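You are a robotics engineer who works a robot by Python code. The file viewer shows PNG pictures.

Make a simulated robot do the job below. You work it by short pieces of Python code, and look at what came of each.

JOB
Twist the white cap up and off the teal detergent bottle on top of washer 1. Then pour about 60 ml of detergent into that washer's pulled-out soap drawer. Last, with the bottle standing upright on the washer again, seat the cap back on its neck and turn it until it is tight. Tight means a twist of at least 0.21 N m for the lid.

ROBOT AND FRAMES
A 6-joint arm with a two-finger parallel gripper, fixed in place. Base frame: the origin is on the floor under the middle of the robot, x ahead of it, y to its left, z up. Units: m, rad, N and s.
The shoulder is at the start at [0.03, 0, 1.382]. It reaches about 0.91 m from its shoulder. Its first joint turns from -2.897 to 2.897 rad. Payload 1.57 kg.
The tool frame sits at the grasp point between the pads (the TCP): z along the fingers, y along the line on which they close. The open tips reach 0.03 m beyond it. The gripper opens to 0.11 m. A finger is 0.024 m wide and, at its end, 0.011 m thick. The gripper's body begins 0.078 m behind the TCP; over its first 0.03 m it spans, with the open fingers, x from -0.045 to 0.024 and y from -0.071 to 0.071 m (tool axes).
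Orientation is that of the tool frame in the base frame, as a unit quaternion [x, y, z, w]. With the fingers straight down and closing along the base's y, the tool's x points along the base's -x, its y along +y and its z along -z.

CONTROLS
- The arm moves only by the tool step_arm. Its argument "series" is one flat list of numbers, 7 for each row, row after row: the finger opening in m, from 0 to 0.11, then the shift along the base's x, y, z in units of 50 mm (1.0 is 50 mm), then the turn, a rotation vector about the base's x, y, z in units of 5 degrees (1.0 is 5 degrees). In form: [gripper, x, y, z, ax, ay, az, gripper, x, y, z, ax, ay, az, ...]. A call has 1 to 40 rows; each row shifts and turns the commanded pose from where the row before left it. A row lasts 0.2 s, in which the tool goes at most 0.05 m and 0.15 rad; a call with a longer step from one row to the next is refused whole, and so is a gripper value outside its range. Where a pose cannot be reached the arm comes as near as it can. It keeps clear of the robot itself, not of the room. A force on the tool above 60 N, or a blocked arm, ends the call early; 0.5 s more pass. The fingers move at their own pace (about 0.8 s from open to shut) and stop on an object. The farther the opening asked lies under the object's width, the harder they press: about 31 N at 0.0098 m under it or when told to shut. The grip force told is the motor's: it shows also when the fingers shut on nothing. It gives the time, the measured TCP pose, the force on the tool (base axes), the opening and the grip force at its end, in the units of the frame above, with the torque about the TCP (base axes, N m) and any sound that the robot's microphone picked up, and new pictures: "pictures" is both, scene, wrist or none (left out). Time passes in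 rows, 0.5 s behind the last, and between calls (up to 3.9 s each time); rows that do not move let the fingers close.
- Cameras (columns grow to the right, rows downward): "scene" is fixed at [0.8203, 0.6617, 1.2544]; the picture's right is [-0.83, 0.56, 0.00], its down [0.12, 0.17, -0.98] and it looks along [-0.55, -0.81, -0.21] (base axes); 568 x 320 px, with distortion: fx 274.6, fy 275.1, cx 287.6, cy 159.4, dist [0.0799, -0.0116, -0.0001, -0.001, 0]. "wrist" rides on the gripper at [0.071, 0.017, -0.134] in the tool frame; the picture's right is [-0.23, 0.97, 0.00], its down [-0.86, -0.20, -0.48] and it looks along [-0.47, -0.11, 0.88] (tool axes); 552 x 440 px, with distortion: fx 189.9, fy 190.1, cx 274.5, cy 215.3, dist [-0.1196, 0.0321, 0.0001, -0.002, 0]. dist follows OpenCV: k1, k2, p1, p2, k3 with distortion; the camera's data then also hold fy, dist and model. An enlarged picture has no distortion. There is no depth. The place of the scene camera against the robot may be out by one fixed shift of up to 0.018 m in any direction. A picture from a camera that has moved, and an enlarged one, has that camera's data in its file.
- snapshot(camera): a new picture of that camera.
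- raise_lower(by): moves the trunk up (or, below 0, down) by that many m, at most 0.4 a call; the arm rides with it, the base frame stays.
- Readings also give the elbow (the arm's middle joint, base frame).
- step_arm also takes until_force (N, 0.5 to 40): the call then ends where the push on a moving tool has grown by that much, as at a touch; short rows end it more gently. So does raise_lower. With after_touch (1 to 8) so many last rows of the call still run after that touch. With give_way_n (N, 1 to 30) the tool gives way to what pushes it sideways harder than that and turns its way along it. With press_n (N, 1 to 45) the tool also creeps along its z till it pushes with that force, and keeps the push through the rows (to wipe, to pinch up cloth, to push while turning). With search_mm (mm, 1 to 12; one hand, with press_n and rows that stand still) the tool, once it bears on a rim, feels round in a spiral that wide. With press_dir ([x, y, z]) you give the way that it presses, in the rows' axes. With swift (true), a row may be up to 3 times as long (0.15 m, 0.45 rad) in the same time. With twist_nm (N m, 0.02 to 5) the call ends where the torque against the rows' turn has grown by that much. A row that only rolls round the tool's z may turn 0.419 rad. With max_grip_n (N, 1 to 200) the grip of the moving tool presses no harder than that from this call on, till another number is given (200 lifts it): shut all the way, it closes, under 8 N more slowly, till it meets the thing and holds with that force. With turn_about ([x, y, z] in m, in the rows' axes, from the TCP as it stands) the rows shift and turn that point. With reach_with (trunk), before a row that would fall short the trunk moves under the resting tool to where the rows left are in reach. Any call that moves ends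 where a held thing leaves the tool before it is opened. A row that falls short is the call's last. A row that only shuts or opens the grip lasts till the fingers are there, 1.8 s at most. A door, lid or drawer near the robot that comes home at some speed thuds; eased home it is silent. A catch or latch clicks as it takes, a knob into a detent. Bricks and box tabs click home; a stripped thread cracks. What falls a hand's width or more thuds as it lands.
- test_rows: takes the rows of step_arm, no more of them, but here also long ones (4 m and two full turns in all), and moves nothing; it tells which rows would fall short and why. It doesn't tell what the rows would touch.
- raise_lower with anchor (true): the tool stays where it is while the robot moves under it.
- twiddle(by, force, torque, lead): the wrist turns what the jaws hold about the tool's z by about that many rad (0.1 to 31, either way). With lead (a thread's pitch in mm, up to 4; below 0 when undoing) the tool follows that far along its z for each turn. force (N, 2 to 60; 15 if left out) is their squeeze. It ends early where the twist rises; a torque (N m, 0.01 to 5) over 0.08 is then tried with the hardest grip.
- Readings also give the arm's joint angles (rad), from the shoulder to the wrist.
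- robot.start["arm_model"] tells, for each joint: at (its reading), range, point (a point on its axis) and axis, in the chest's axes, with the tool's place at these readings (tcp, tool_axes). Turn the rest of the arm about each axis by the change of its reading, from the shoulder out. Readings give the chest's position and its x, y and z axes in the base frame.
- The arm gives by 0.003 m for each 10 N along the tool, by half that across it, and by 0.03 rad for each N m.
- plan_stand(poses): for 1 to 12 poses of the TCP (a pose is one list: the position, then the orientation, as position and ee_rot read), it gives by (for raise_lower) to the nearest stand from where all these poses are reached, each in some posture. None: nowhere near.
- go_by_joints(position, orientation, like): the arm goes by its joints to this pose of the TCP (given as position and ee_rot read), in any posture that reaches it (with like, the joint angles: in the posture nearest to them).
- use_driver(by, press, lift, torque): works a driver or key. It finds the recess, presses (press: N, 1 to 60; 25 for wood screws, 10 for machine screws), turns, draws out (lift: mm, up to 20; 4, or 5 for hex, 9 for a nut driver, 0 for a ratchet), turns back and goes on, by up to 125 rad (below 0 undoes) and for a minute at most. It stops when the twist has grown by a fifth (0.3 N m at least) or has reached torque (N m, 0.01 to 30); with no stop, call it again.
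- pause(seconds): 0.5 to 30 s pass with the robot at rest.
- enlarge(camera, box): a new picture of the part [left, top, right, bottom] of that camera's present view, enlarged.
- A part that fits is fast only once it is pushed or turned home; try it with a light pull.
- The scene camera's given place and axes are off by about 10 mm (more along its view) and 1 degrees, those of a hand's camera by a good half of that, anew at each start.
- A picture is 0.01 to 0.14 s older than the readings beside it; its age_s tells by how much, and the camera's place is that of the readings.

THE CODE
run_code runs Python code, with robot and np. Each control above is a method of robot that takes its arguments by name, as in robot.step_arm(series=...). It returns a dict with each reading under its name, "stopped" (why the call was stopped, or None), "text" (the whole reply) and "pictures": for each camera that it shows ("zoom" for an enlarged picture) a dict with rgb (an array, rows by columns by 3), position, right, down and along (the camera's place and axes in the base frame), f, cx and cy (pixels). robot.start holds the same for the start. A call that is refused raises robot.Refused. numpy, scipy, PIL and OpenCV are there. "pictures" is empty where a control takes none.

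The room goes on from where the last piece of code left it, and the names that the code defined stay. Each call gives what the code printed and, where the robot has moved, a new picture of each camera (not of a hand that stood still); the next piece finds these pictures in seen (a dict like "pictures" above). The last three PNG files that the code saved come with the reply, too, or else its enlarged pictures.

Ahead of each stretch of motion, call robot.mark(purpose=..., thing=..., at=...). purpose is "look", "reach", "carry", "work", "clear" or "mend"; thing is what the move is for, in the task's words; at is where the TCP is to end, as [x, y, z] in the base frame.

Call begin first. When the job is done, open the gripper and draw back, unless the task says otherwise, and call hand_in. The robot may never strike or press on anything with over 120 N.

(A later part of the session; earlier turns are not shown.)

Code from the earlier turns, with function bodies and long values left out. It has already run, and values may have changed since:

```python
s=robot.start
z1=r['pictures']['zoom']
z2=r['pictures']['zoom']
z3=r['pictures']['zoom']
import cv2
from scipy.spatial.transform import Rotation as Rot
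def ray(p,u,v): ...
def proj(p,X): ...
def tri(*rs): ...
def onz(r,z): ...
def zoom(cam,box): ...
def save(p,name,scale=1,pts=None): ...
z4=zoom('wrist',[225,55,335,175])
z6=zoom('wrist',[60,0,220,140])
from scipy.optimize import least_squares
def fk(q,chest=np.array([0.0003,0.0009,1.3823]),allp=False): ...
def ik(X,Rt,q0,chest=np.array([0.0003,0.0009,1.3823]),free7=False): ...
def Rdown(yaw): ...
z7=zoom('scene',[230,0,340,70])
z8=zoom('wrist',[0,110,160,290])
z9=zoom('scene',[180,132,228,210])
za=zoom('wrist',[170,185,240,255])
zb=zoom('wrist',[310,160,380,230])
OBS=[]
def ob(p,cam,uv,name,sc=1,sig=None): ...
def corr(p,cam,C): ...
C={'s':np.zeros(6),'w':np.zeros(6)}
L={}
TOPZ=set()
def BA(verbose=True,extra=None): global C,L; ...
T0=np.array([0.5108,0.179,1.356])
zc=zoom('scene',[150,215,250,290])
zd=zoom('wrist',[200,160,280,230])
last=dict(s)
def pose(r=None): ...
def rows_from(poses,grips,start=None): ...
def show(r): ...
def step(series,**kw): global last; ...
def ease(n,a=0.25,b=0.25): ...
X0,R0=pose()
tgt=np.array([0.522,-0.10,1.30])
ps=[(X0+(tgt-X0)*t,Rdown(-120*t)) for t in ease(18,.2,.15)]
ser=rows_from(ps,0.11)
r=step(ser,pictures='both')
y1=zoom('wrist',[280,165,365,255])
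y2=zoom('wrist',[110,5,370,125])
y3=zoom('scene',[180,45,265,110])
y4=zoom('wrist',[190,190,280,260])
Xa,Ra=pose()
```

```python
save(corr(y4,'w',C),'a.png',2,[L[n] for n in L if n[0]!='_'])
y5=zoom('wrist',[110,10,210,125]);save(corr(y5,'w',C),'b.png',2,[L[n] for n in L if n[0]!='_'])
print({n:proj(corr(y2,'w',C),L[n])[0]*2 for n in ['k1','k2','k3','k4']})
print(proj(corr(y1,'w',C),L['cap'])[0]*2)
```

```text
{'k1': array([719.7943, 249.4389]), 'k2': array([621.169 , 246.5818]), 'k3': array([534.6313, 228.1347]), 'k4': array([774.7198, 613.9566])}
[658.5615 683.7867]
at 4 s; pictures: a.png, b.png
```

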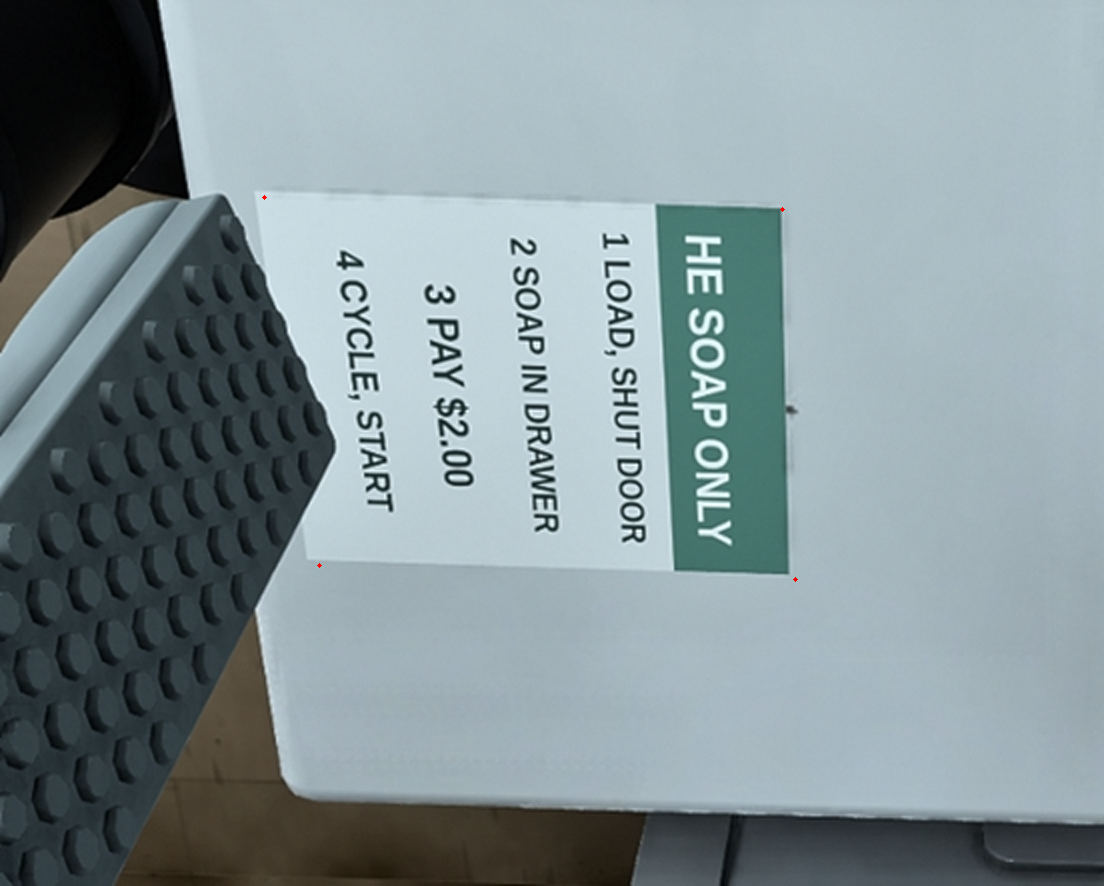

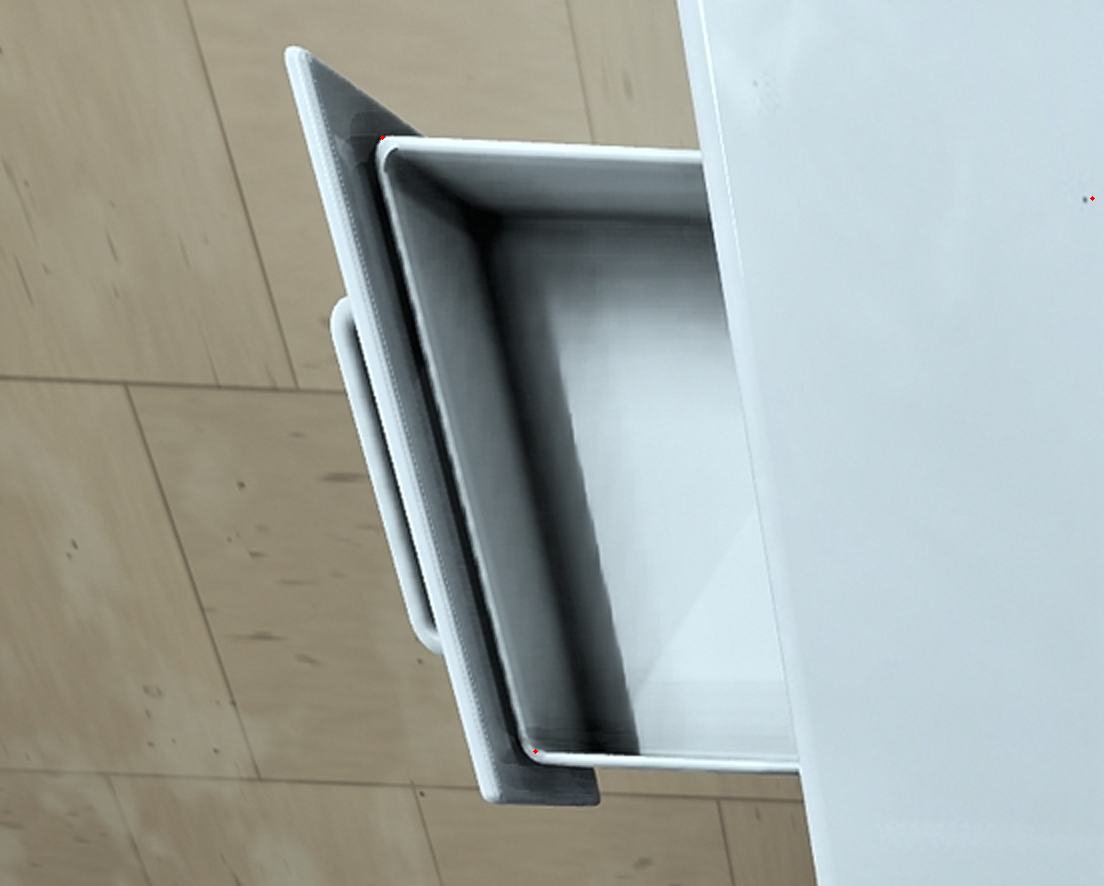

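```python
for n,a in [('k1',(715,250)),('k2',(617,247)),('k3',(530,229)),('k4',(770,613))]: ob(y2,'w',a,n,2)
for n,a in [('st_c',(255,191)),('st_b',(780,208)),('st_a',(790,574)),('st_d',(306,559))]: ob(y4,'w',a,n,2)
ob(y5,'w',(384,143),'dr_f+',2,3);ob(y5,'w',(531,754),'dr_f-',2,3)
ob(y1,'w',(651,668),'cap',2);ob(y1,'w',(262,599),'ch4',2);ob(y1,'w',(296,806),'ch1',2)
ob(y3,'s',(349,545),Xa+Ra@[.012,.056,.03],2,2);ob(y3,'s',(750,554),Xa+Ra@[.012,-.056,.03],2,2)
BA()
cap=L['cap']
X0,R0=pose()
tgt=np.array([cap[0],cap[1],cap[2]+0.065])
n=14;ts=ease(n,.15,.3)
ps=[(X0+(tgt-X0)*np.array([1-(1-t)**1.3,1-(1-t)**1.3,t]),Rdown(-120-88*t)) for t in ts]
ser=rows_from(ps,list(np.linspace(0.11,0.07,n)))
print(robot.test_rows(series=ser)['text'])
r=step(ser,pictures='both');W2=r['pictures']['wrist'];S2=r['pictures']['scene']
```

```text
C {'s': array([ 0.0053,  0.024 , -0.0207, -0.0116, -0.0173, -0.0116]), 'w': array([-0.0006,  0.0048, -0.003 ,  0.0031, -0.0031,  0.0058])} top 0.9210090477863219 cost 17.210806653130415
cap [ 0.5249 -0.256   1.1502]
ch1 [ 0.404  -0.3204  1.0271]
ch2 [ 0.3164 -0.4086  1.0257]
ch3 [ 0.3518 -0.4437  1.0999]
ch4 [ 0.4055 -0.3189  0.921 ]
door_tl [ 0.5798 -0.4897  1.067 ]
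dr_f+ [0.4681 0.3197 0.852 ]
dr_f- [0.3462 0.1963 0.8531]
k1 [0.6874 0.0583 0.921 ]
k2 [0.6512 0.0933 0.921 ]
k3 [0.6237 0.128  0.921 ]
k4 [ 0.6019 -0.0885  0.921 ]
st_a [ 0.2862 -0.2604  0.921 ]
st_b [ 0.3627 -0.1819  0.9209]
st_c [ 0.2713 -0.0923  0.921 ]
st_d [ 0.1944 -0.1698  0.921 ]
every row is in reach
{'stopped': None, 'time_s': 7.4, 'position': [0.5258, -0.2579, 1.217], 'ee_rot': [0.97, -0.243, -0.001, -0.001], 'wrist_force': [-0.5, 0.8, 0.0], 'wrist_torque': [0.01, -0.02, 0.04], 'grip_width': 0.07, 'gripper_force': 0.1, 'joint angles': [0.478, 0.796, 0.0, 1.33, -0.328, 1.196, 2.827]}
at 7 s; pictures: scene, wrist
```

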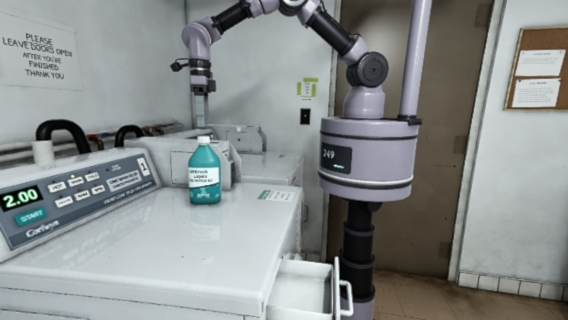

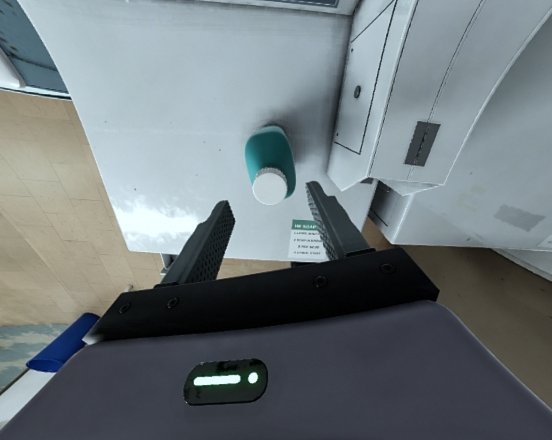

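```python
Xb,Rb=pose()
allL=lambda:[L[n] for n in L if n[0]!='_']
x1=zoom('wrist',[210,110,335,220]);save(corr(x1,'w',C),'a.png',2,allL())
x2=zoom('scene',[180,108,228,158]);save(corr(x2,'s',C),'b.png',2,[L['cap']]+[Xb+Rb@[a,b,.03] for a in(-.012,.012) for b in(-.036,.036)])
x3=zoom('wrist',[280,130,400,270]);save(corr(x3,'w',C),'c.png',2,allL())
```

```text
at 7 s; pictures: a.png, b.png, c.png
```

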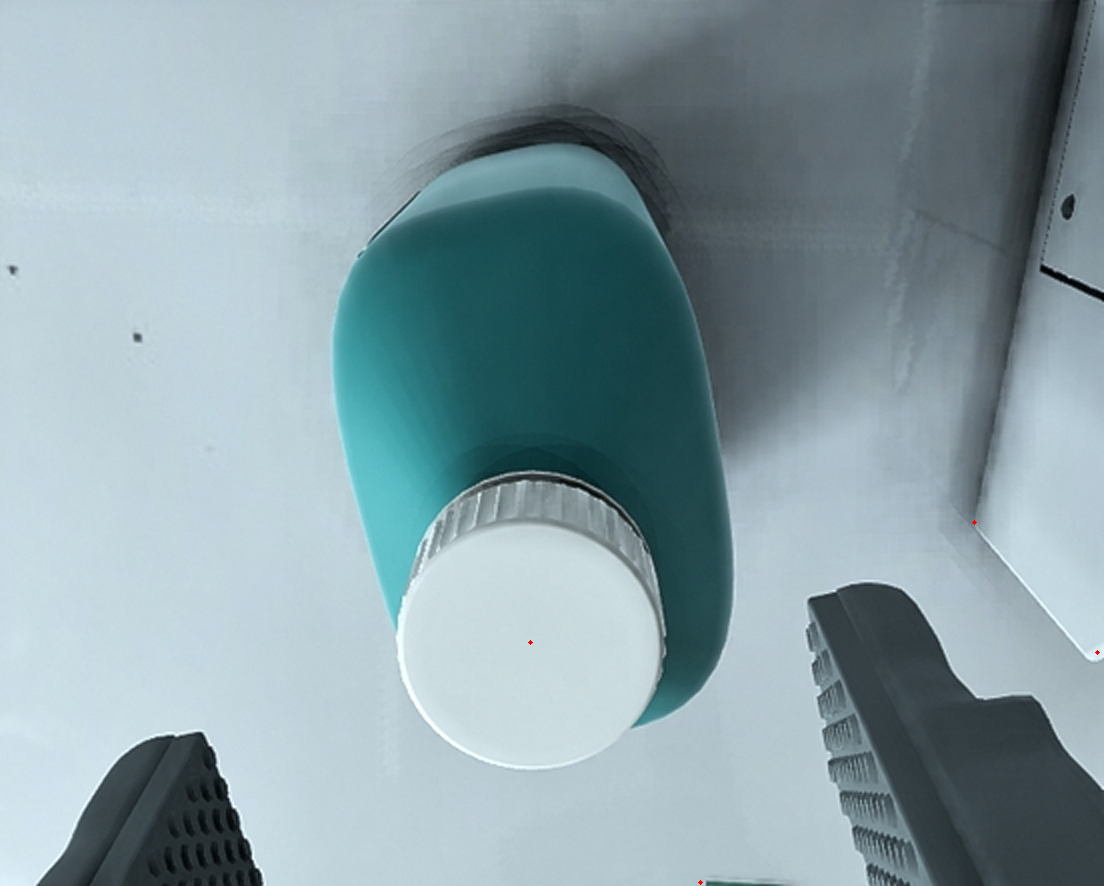

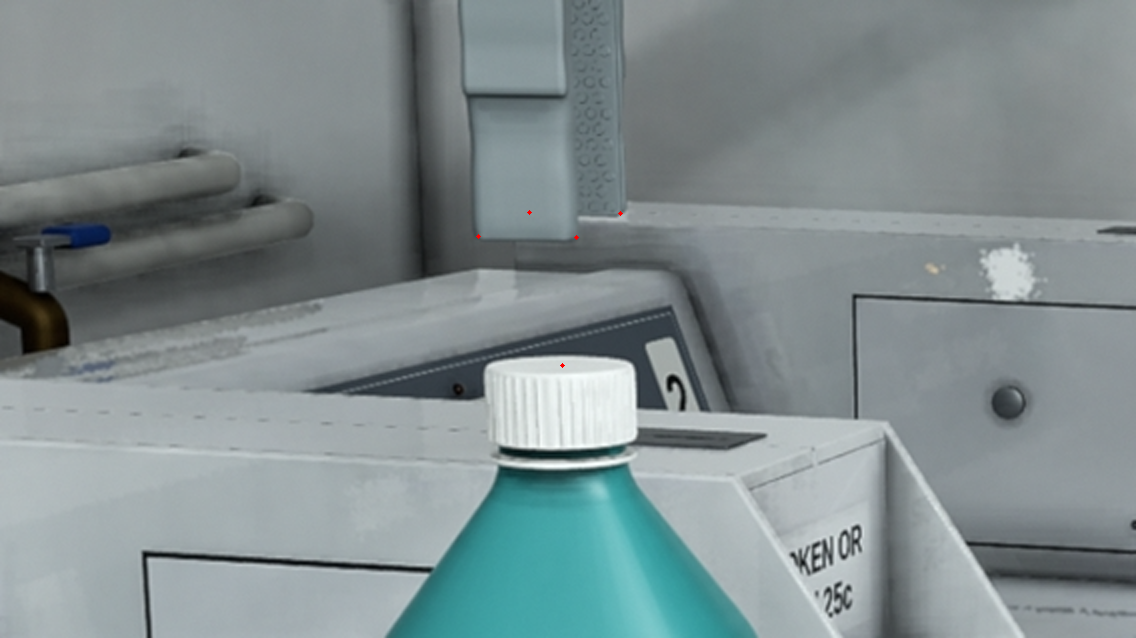

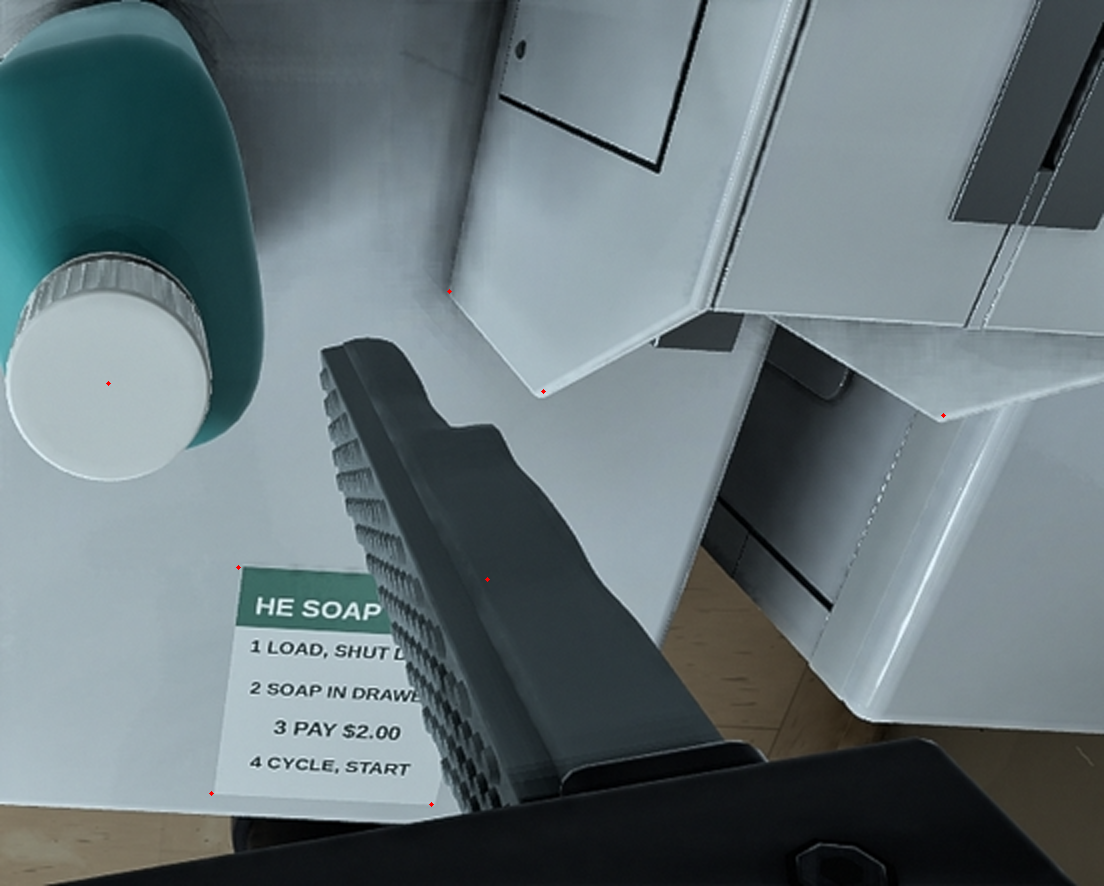

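```python
ob(x1,'w',(531,644),'cap',2);ob(x2,'s',(560,365),'cap',2)
ob(x3,'w',(452,293),'ch4',2);ob(x3,'w',(541,396),'ch1',2);ob(x3,'w',(944,419),'ch2',2);ob(x3,'w',(243,567),'st_b',2);ob(x3,'w',(215,794),'st_c',2)
ob(x2,'s',(477,238),Xb+Rb@[.012,-.036,.03],2,2) if np.linalg.norm(proj(corr(x2,'s',C),Xb+Rb@[.012,-.036,.03])[0]*2-[477,238])<10 else None
BA()
cap=L['cap'];top=L['_top']
def onplane(r,X,n):
    o,d=r;return o+d*((X-o)@n)/(d@n)
p=corr(x2,'s',C);nn=cap-p['position'];nn[2]=0;nn/=np.linalg.norm(nn)
for nme,uv in dict(capL=(485,400),capR=(637,400),capbotL=(490,442),capbotR=(636,441),ringL=(492,457),ringR=(636,455),neckL=(499,470),neckR=(629,468)).items():
    X=onplane(ray(p,(uv[0]-.5)/2,(uv[1]-.5)/2),cap,nn);print(nme,X,np.linalg.norm((X-cap)[:2]))
# silhouette fit of the body
def teal(p):
    im=p['rgb'].astype(int);m=((im[...,1]-im[...,0])>35)&((im[...,2]-im[...,0])>35)
    return m
def hull(p,box=None):
    m=teal(p).astype(np.uint8)
    m=cv2.morphologyEx(m,cv2.MORPH_OPEN,np.ones((2,2),np.uint8))
    pts=np.argwhere(m)[:,::-1].astype(np.float32)
    return pts
views=[(corr(z9,'s',C),None),(corr(z3,'w',C),None),(corr(y1,'w',C),None),(corr(x1,'w',C),None)]
def body(x,m=72):
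    a,b,e,yaw,h1,h2,cx,cy=x
    t=np.linspace(0,2*np.pi,m,endpoint=False)
    u=np.sign(np.cos(t))*abs(np.cos(t))**(2/e);v=np.sign(np.sin(t))*abs(np.sin(t))**(2/e)
    Rz=np.array([[np.cos(yaw),-np.sin(yaw)],[np.sin(yaw),np.cos(yaw)]])
    out=[]
    for z,k in [(0.0,0.92),(0.008,1),(h1,1),(h1+0.012,0.95)]:
        out.append(np.c_[(np.c_[a*k*u,b*k*v]@Rz.T)+[cx,cy],np.full(m,top+z)])
    out.append(np.c_[0.017*np.cos(t)+cx,0.017*np.sin(t)+cy,np.full(m,top+h2)])
    return np.vstack(out)
ang=np.radians(np.arange(0,360,10));D=np.c_[np.cos(ang),np.sin(ang)]
H=[]
for i,(p,_) in enumerate(views):
    pts=hull(p)
    if i==0: pts=pts[(pts[:,0]>210)&(pts[:,0]<360)&(pts[:,1]<297)&(pts[:,1]>52)]
    if i==1: pts=pts[(pts[:,1]<340)]
    H.append((pts@D.T).max(0))
def f(x):
    B=body(x);r=[]
    for (p,_),h in zip(views,H): r+=list((proj(p,B)@D.T).max(0)-h)
    return np.array(r)
rr=least_squares(f,[.052,.035,3,np.radians(150),.14,.2,cap[0],cap[1]],loss='cauchy',x_scale=[.01,.01,1,.1,.01,.01,.01,.01])
BX=rr.x;print(BX,np.degrees(BX[3]),np.median(abs(rr.fun)))
save(views[3][0],'a.png',2,body(BX,36));save(views[0][0],'b.png',2,body(BX,36));save(views[2][0],'c.png',2,body(BX,36))
```

```text
C {'s': array([ 0.006 ,  0.0259, -0.0199, -0.0129, -0.0167, -0.0119]), 'w': array([-0.0011,  0.0031, -0.0014,  0.0034, -0.0031,  0.0062])} top 0.9209888238944854 cost 19.648111925759018
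cap [ 0.5245 -0.2559  1.1503]
ch1 [ 0.4039 -0.3187  1.0287]
ch2 [ 0.3156 -0.4072  1.0268]
ch3 [ 0.3508 -0.443   1.1003]
ch4 [ 0.4044 -0.3189  0.921 ]
door_tl [ 0.5786 -0.4899  1.0675]
dr_f+ [0.4687 0.3196 0.8519]
dr_f- [0.3466 0.1964 0.8531]
k1 [0.6874 0.0577 0.921 ]
k2 [0.6512 0.0928 0.921 ]
k3 [0.6238 0.1275 0.921 ]
k4 [ 0.6016 -0.0889  0.921 ]
st_a [ 0.2855 -0.2601  0.9209]
st_b [ 0.3621 -0.1822  0.9209]
st_c [ 0.2708 -0.0921  0.921 ]
st_d [ 0.194  -0.1693  0.921 ]
capL [ 0.5431 -0.2622  1.1416] 0.019659782632889304
capR [ 0.5067 -0.2499  1.141 ] 0.018753879459458386
capbotL [ 0.5423 -0.262   1.1304] 0.018849279549458045
capbotR [ 0.5073 -0.2501  1.13  ] 0.018149573922122176
ringL [ 0.542  -0.2619  1.1264] 0.01850502056730386
ringR [ 0.5074 -0.2501  1.1262] 0.0180301854596703
neckL [ 0.5405 -0.2613  1.1229] 0.016883782668345677
neckR [ 0.5092 -0.2507  1.1228] 0.0161236357238725
[ 0.0505  0.035   3.2009  2.6264  0.1418  0.1994  0.5242 -0.2552] 150.4836739811234 1.0846301801663571
at 7 s; pictures: a.png, b.png, c.png
```

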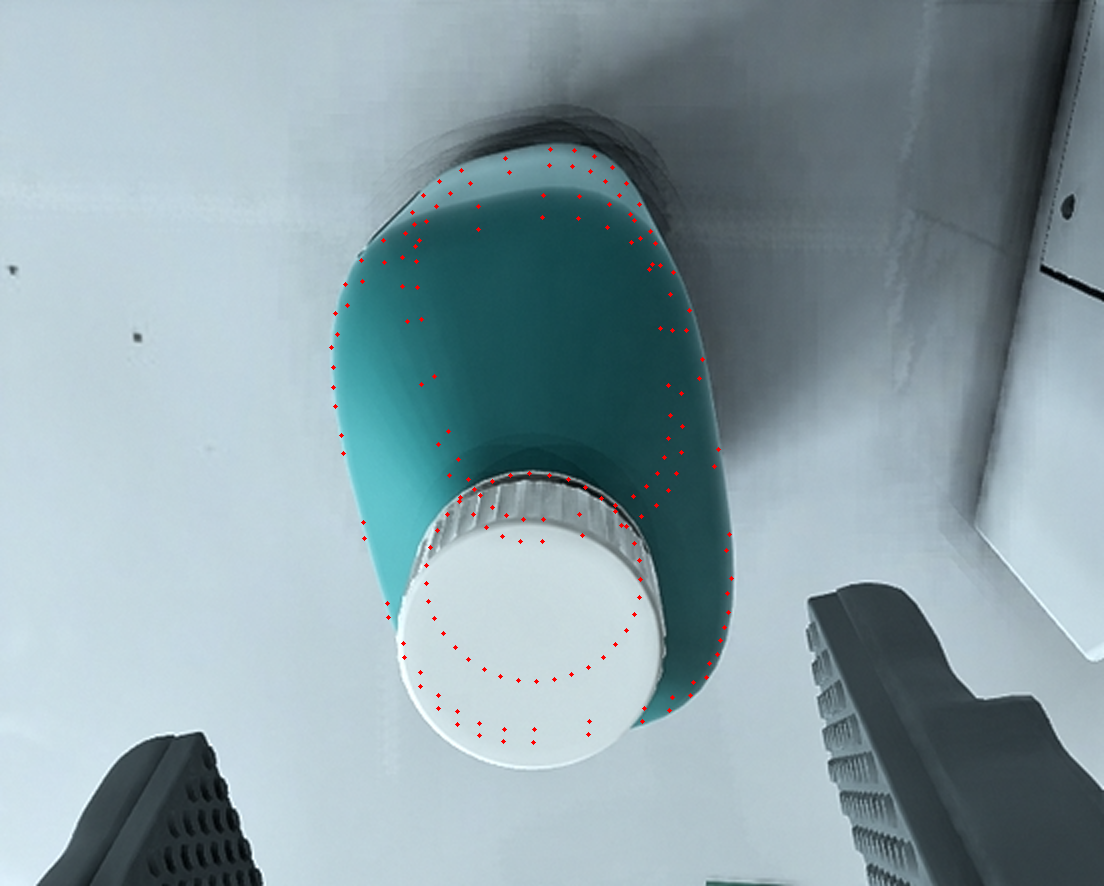

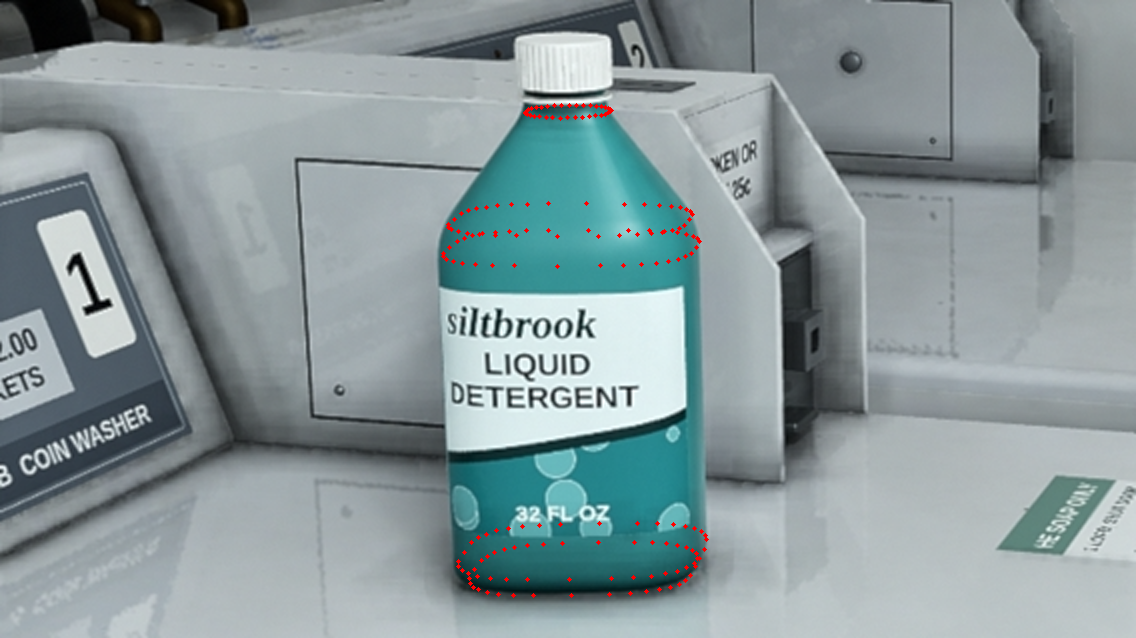

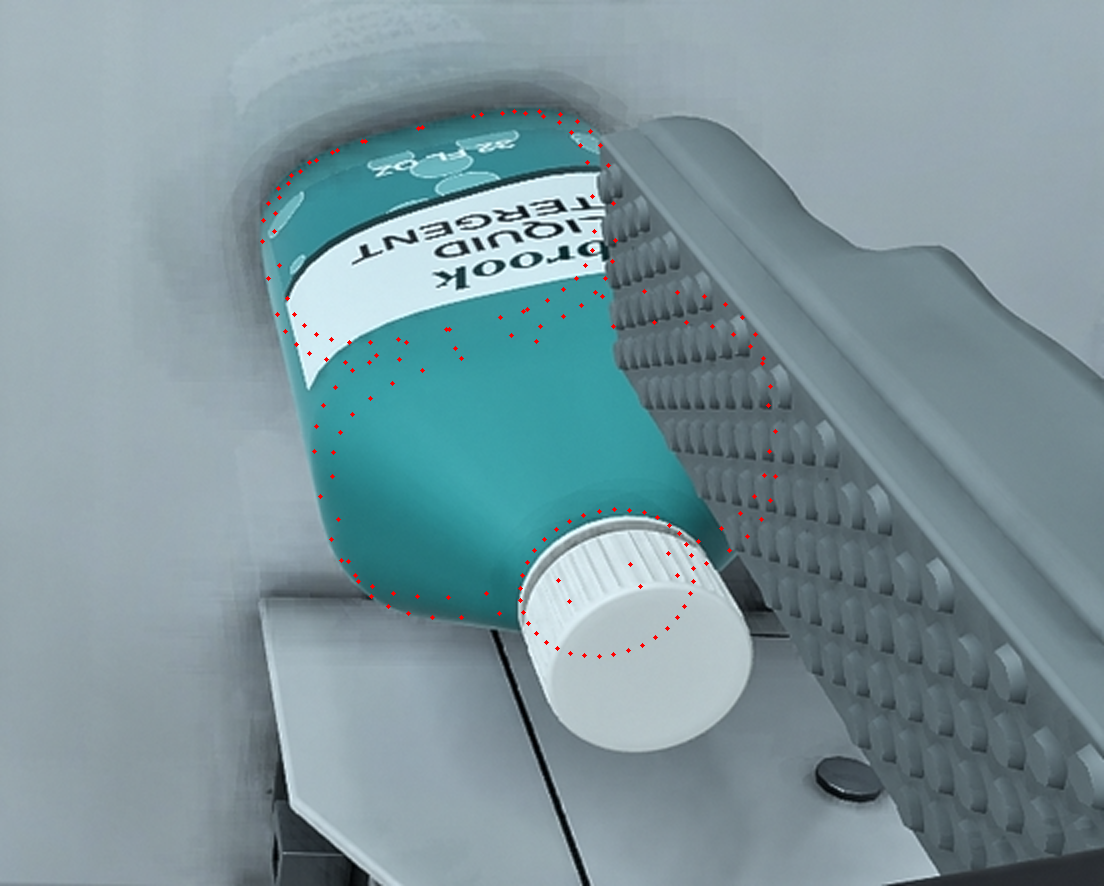

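```python
X0,R0=pose()
tgt=np.array([0.5245,-0.2558,1.164])
Rg=Rdown(-208)
def interp(X0,R0,X1,R1,ts):
    rv=Rot.from_matrix(R1@R0.T).as_rotvec()
    return [(X0+(X1-X0)*t,Rot.from_rotvec(rv*t).as_matrix()@R0) for t in ts]
ps=interp(X0,R0,tgt,Rg,ease(6,.2,.4))
ser=rows_from(ps,[0.065,0.06,0.055,0.052,0.05,0.05])
r=step(ser)
x4=zoom('scene',[180,118,228,168]);Xb,Rb=pose();save(corr(x4,'s',C),'b.png',2,[Xb+Rb@[a,b,.03] for a in(-.012,.012) for b in(-.026,.026)])
x5=zoom('wrist',[220,160,330,270]);save(corr(x5,'w',C),'a.png',2,[L['cap'],Xb+Rb@[0,0,Xb[2]-1.1503]])
```

```text
{'stopped': None, 'time_s': 9.3, 'position': [0.5257, -0.2548, 1.1639], 'ee_rot': [0.97, -0.243, 0.002, 0.003], 'wrist_force': [-0.2, 1.1, 0.9], 'wrist_torque': [0.0, 0.03, 0.03], 'grip_width': 0.0496, 'gripper_force': 0.0, 'joint angles': [0.473, 0.866, 0.0, 1.381, -0.283, 1.038, 2.883]}
at 9 s; pictures: scene, wrist, b.png, a.png
```

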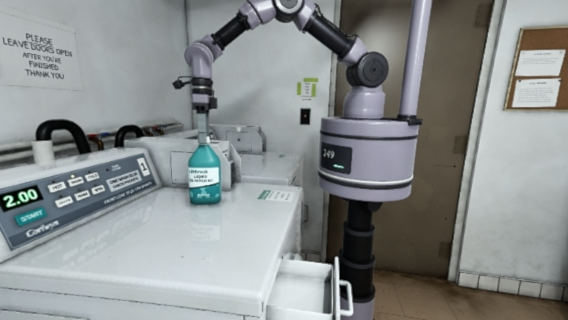

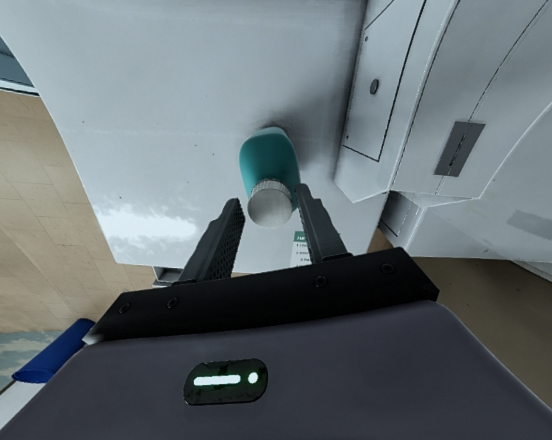

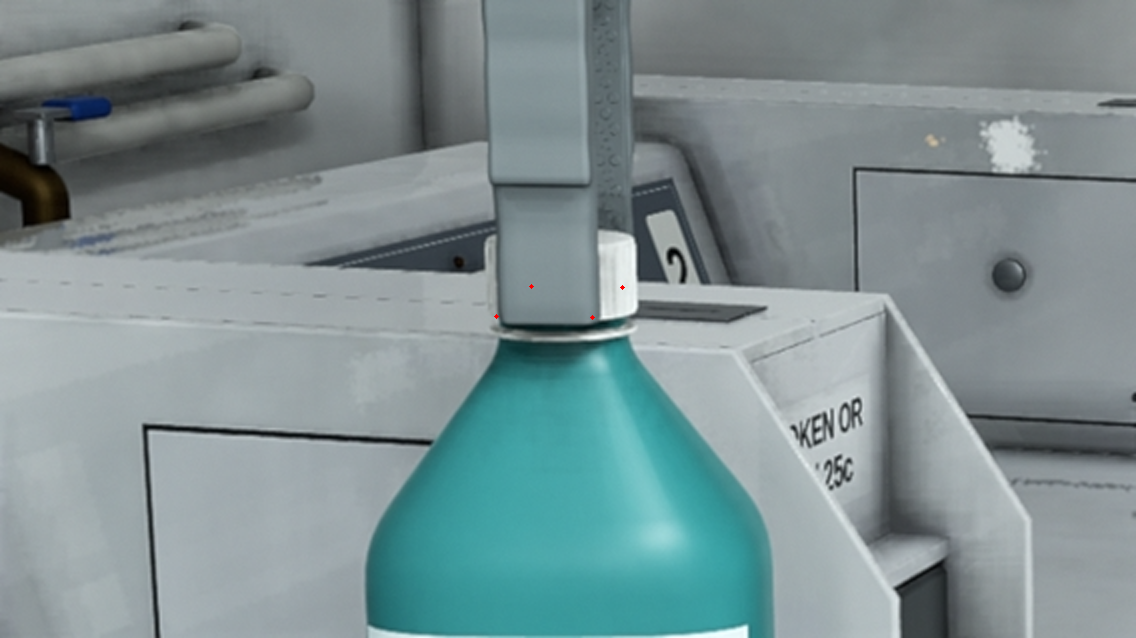

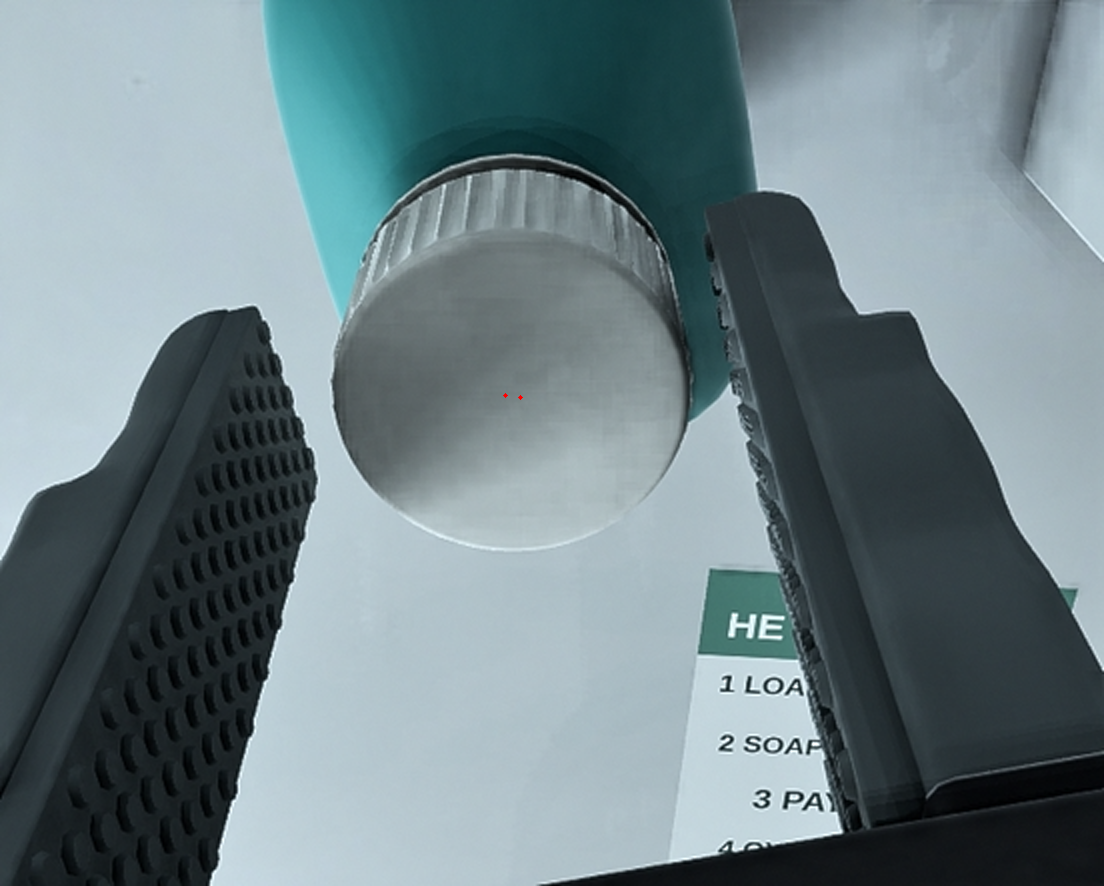

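```python
r=step([0.04,-0.005,-0.01,0.03,0,0,0, 0,0,0,0,0,0,0, 0,0,0,0,0,0,0])
grip_pose=pose()
robot.mark(purpose='work',thing='white cap',at=[0.5245,-0.256,1.165])
ser=[0,0,0,0,0,0,0]*4
for a in [0.3,0.6,0.8,0.8,0.8,0.7]: ser+=[0,0,0,0,0,0,a]
r=step(ser,press_n=20)
def bottle_pts(BX=BX): return body(BX,36)
x4=zoom('scene',[180,128,228,210]);save(corr(x4,'s',C),'b.png',2,body(BX,36))
x5=zoom('wrist',[200,110,340,250]);save(corr(x5,'w',C),'a.png',2,body(BX,36))
```

```text
{'stopped': None, 'time_s': 10.6, 'position': [0.5251, -0.2548, 1.1644], 'ee_rot': [0.97, -0.244, -0.001, 0.001], 'wrist_force': [-1.5, 0.3, 0.6], 'wrist_torque': [-0.04, 0.02, -0.02], 'grip_width': 0.0364, 'gripper_force': 31.3, 'joint angles': [0.473, 0.867, 0.0, 1.372, -0.288, 1.056, 2.878]}
   ['mean force: [-0.49, -0.5, -0.05]']
{'stopped': None, 'time_s': 13.0, 'position': [0.5249, -0.2543, 1.1642], 'ee_rot': [0.997, -0.075, 0.004, 0.002], 'wrist_force': [0.7, 0.3, 20.4], 'wrist_torque': [0.17, 0.09, -0.37], 'grip_width': 0.0364, 'gripper_force': 30.8, 'joint angles': [0.475, 0.867, 0.0, 1.377, -0.278, 1.04, 2.539]}
at 13 s; pictures: scene, wrist, b.png, a.png
```

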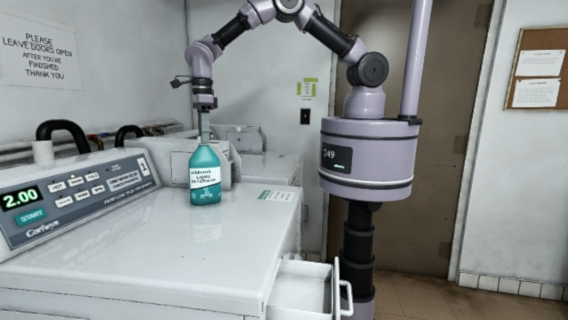

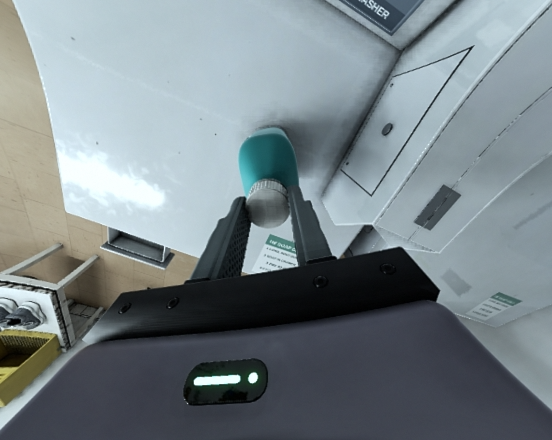

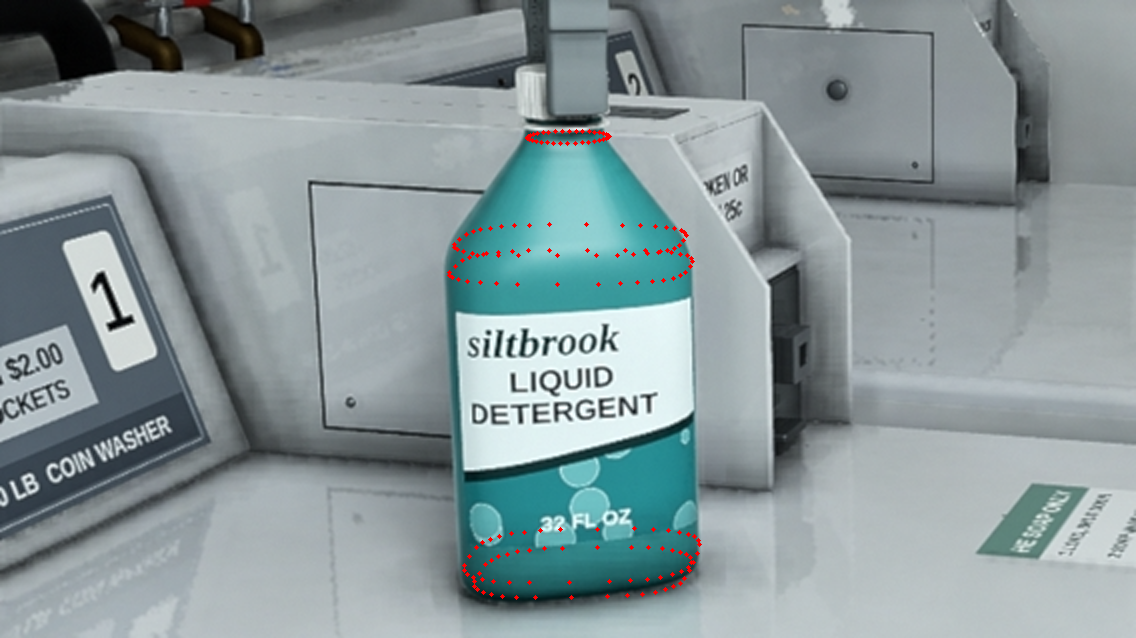

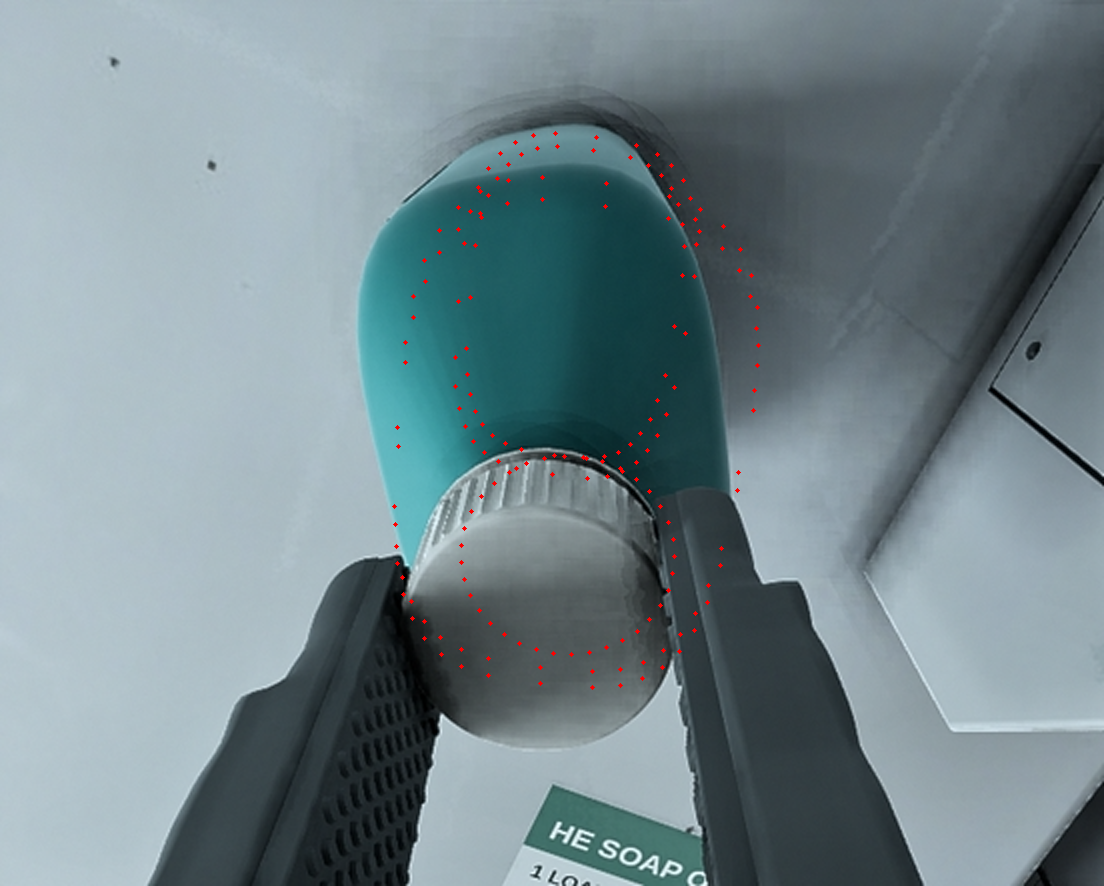

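```python
def fit_pose(pics,B0,free_z=False):
    Hs=[]
    for p,mask in pics:
        pts=hull(p)
        if mask is not None: pts=pts[mask(pts)]
        Hs.append((pts@D.T).max(0))
    def f(x):
        B=B0.copy();B[3]=x[0];B[6:8]=x[1:3];Bp=body(B);r=[]
        for (p,_),h in zip(pics,Hs): r+=list((proj(p,Bp)@D.T).max(0)-h)
        return np.array(r)
    best=None
    for d in(-.3,0,.3):
        rr=least_squares(f,[B0[3]+d,B0[6],B0[7]],loss='cauchy',x_scale=[.1,.01,.01])
        if best is None or rr.cost<best.cost: best=rr
    B=B0.copy();B[3]=best.x[0];B[6:8]=best.x[1:3]
    print('bottle yaw',np.degrees(B[3]),'xy',B[6:8],'res',np.median(abs(best.fun)))
    return B
def yaw_of(Rm): return np.degrees(np.arctan2(-Rm[1,0],-Rm[0,0]))
B1=fit_pose([(corr(x5,'w',C),None)],BX);print('tool yaw',yaw_of(pose()[1]))
ser=[0,0,0,0,0,0,0]*4
for a in [0.2,0.3,0.4,0.4,0.3]: ser+=[0,0,0,0,0,0,a]
r=step(ser,press_n=40)
x4=zoom('scene',[180,118,228,168]);save(corr(x4,'s',C),'b.png',2)
x5=zoom('wrist',[200,110,340,250]);B2=fit_pose([(corr(x5,'w',C),None)],B1);print('tool yaw',yaw_of(pose()[1]));save(corr(x5,'w',C),'a.png',2,body(B1,36))
```

```text
bottle yaw 161.22674317696817 xy [ 0.5266 -0.2498] res 1.2048074137381164
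tool yaw 171.39678160593357
{'stopped': None, 'time_s': 15.1, 'position': [0.5249, -0.2545, 1.164], 'ee_rot': [1.0, -0.008, 0.007, 0.003], 'wrist_force': [-0.5, 1.1, 36.5], 'wrist_torque': [0.17, -0.08, -0.4], 'grip_width': 0.0364, 'gripper_force': 30.8, 'joint angles': [0.475, 0.869, 0.0, 1.377, -0.276, 1.03, 2.409]}
bottle yaw 167.1154112609491 xy [ 0.5259 -0.2533] res 0.9033353970873534
tool yaw 179.08565647649732
at 15 s; pictures: scene, wrist, b.png, a.png
```

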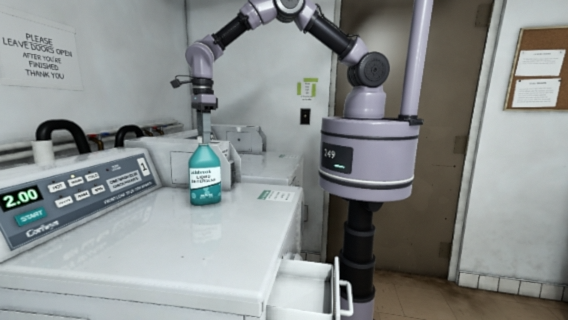

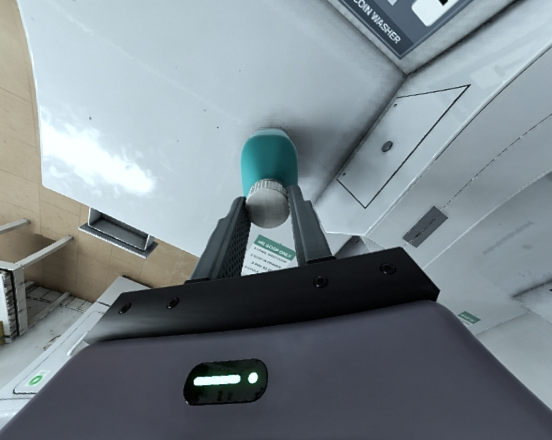

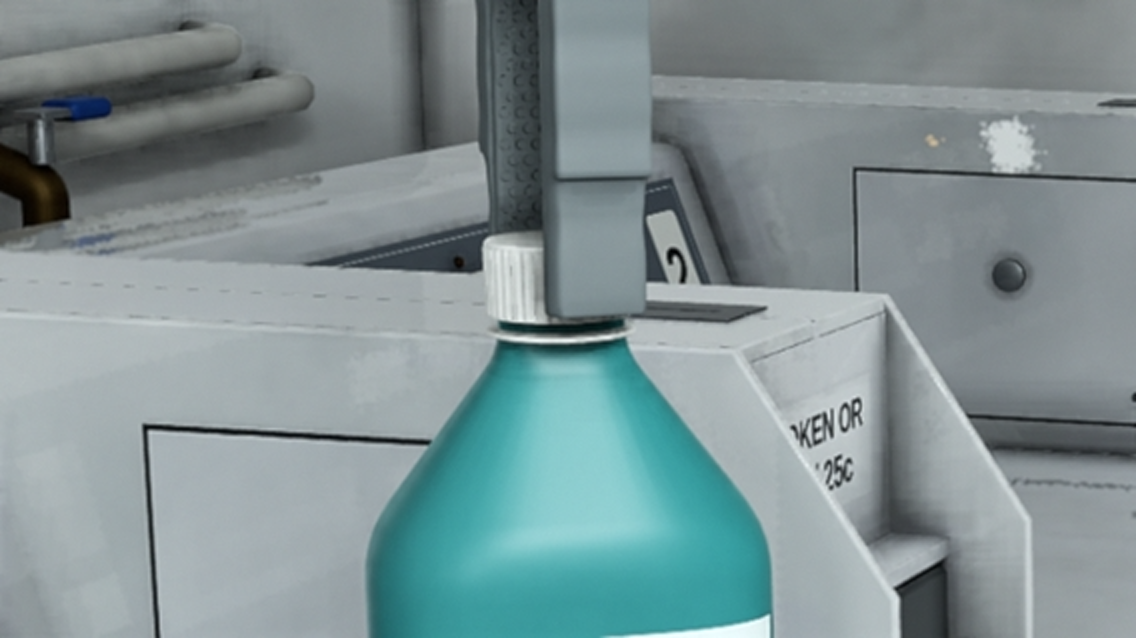

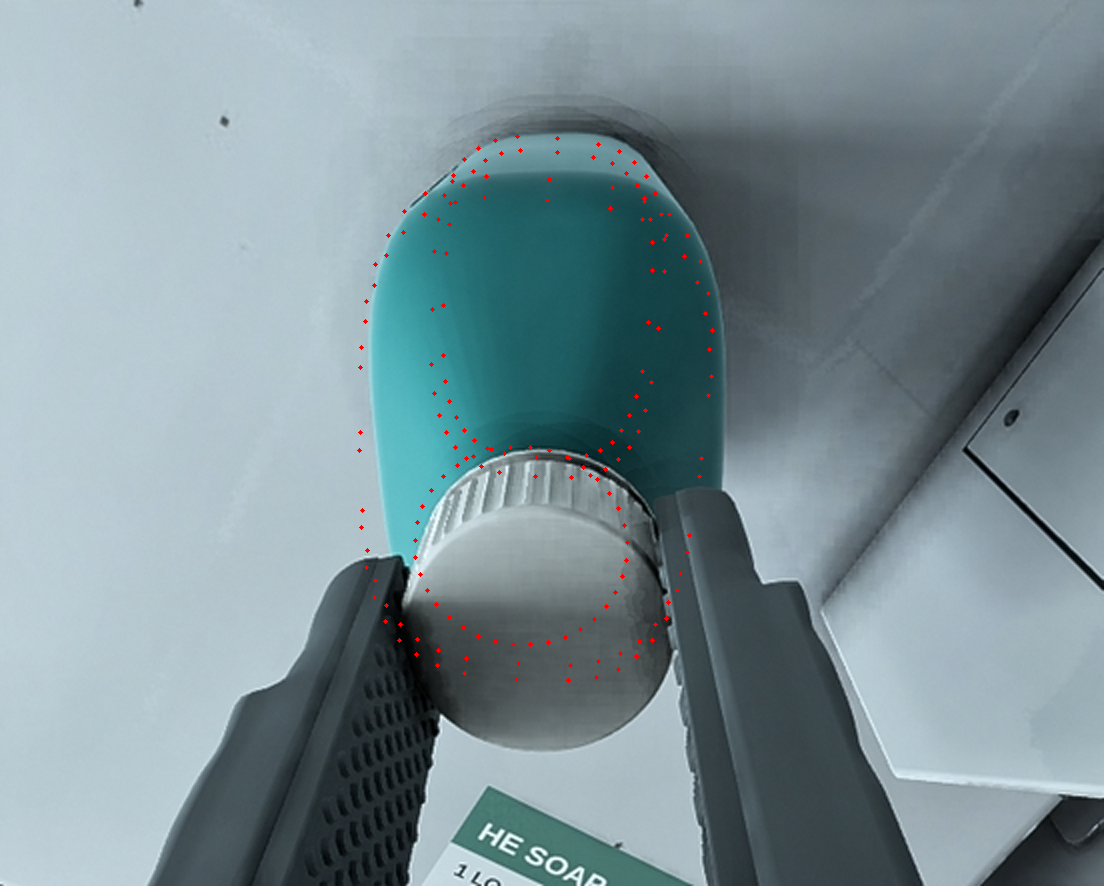

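```python
ser=[]
for a in [0.4,0.8,1.2,1.6,2,2,2,2,2,2]: ser+=[0,0,0,0,0,0,a]
r=step(ser,press_n=38)
x4=zoom('scene',[180,118,228,168]);save(corr(x4,'s',C),'b.png',2)
B1=BX.copy();B1[3]=np.radians(167)
x5=zoom('wrist',[200,110,340,250]);print('tool yaw',yaw_of(pose()[1]));save(corr(x5,'w',C),'a.png',2,body(B1,36))
```

```text
{'stopped': None, 'time_s': 17.5, 'position': [0.5266, -0.2557, 1.165], 'ee_rot': [0.768, 0.641, 0.008, 0.004], 'wrist_force': [4.1, -4.5, 37.7], 'wrist_torque': [0.25, 0.0, -0.07], 'grip_width': 0.0366, 'gripper_force': 31.4, 'joint angles': [0.48, 0.871, 0.0, 1.372, -0.264, 1.037, 0.983]}
tool yaw -100.29749811838887
at 17 s; pictures: scene, wrist, b.png, a.png
```

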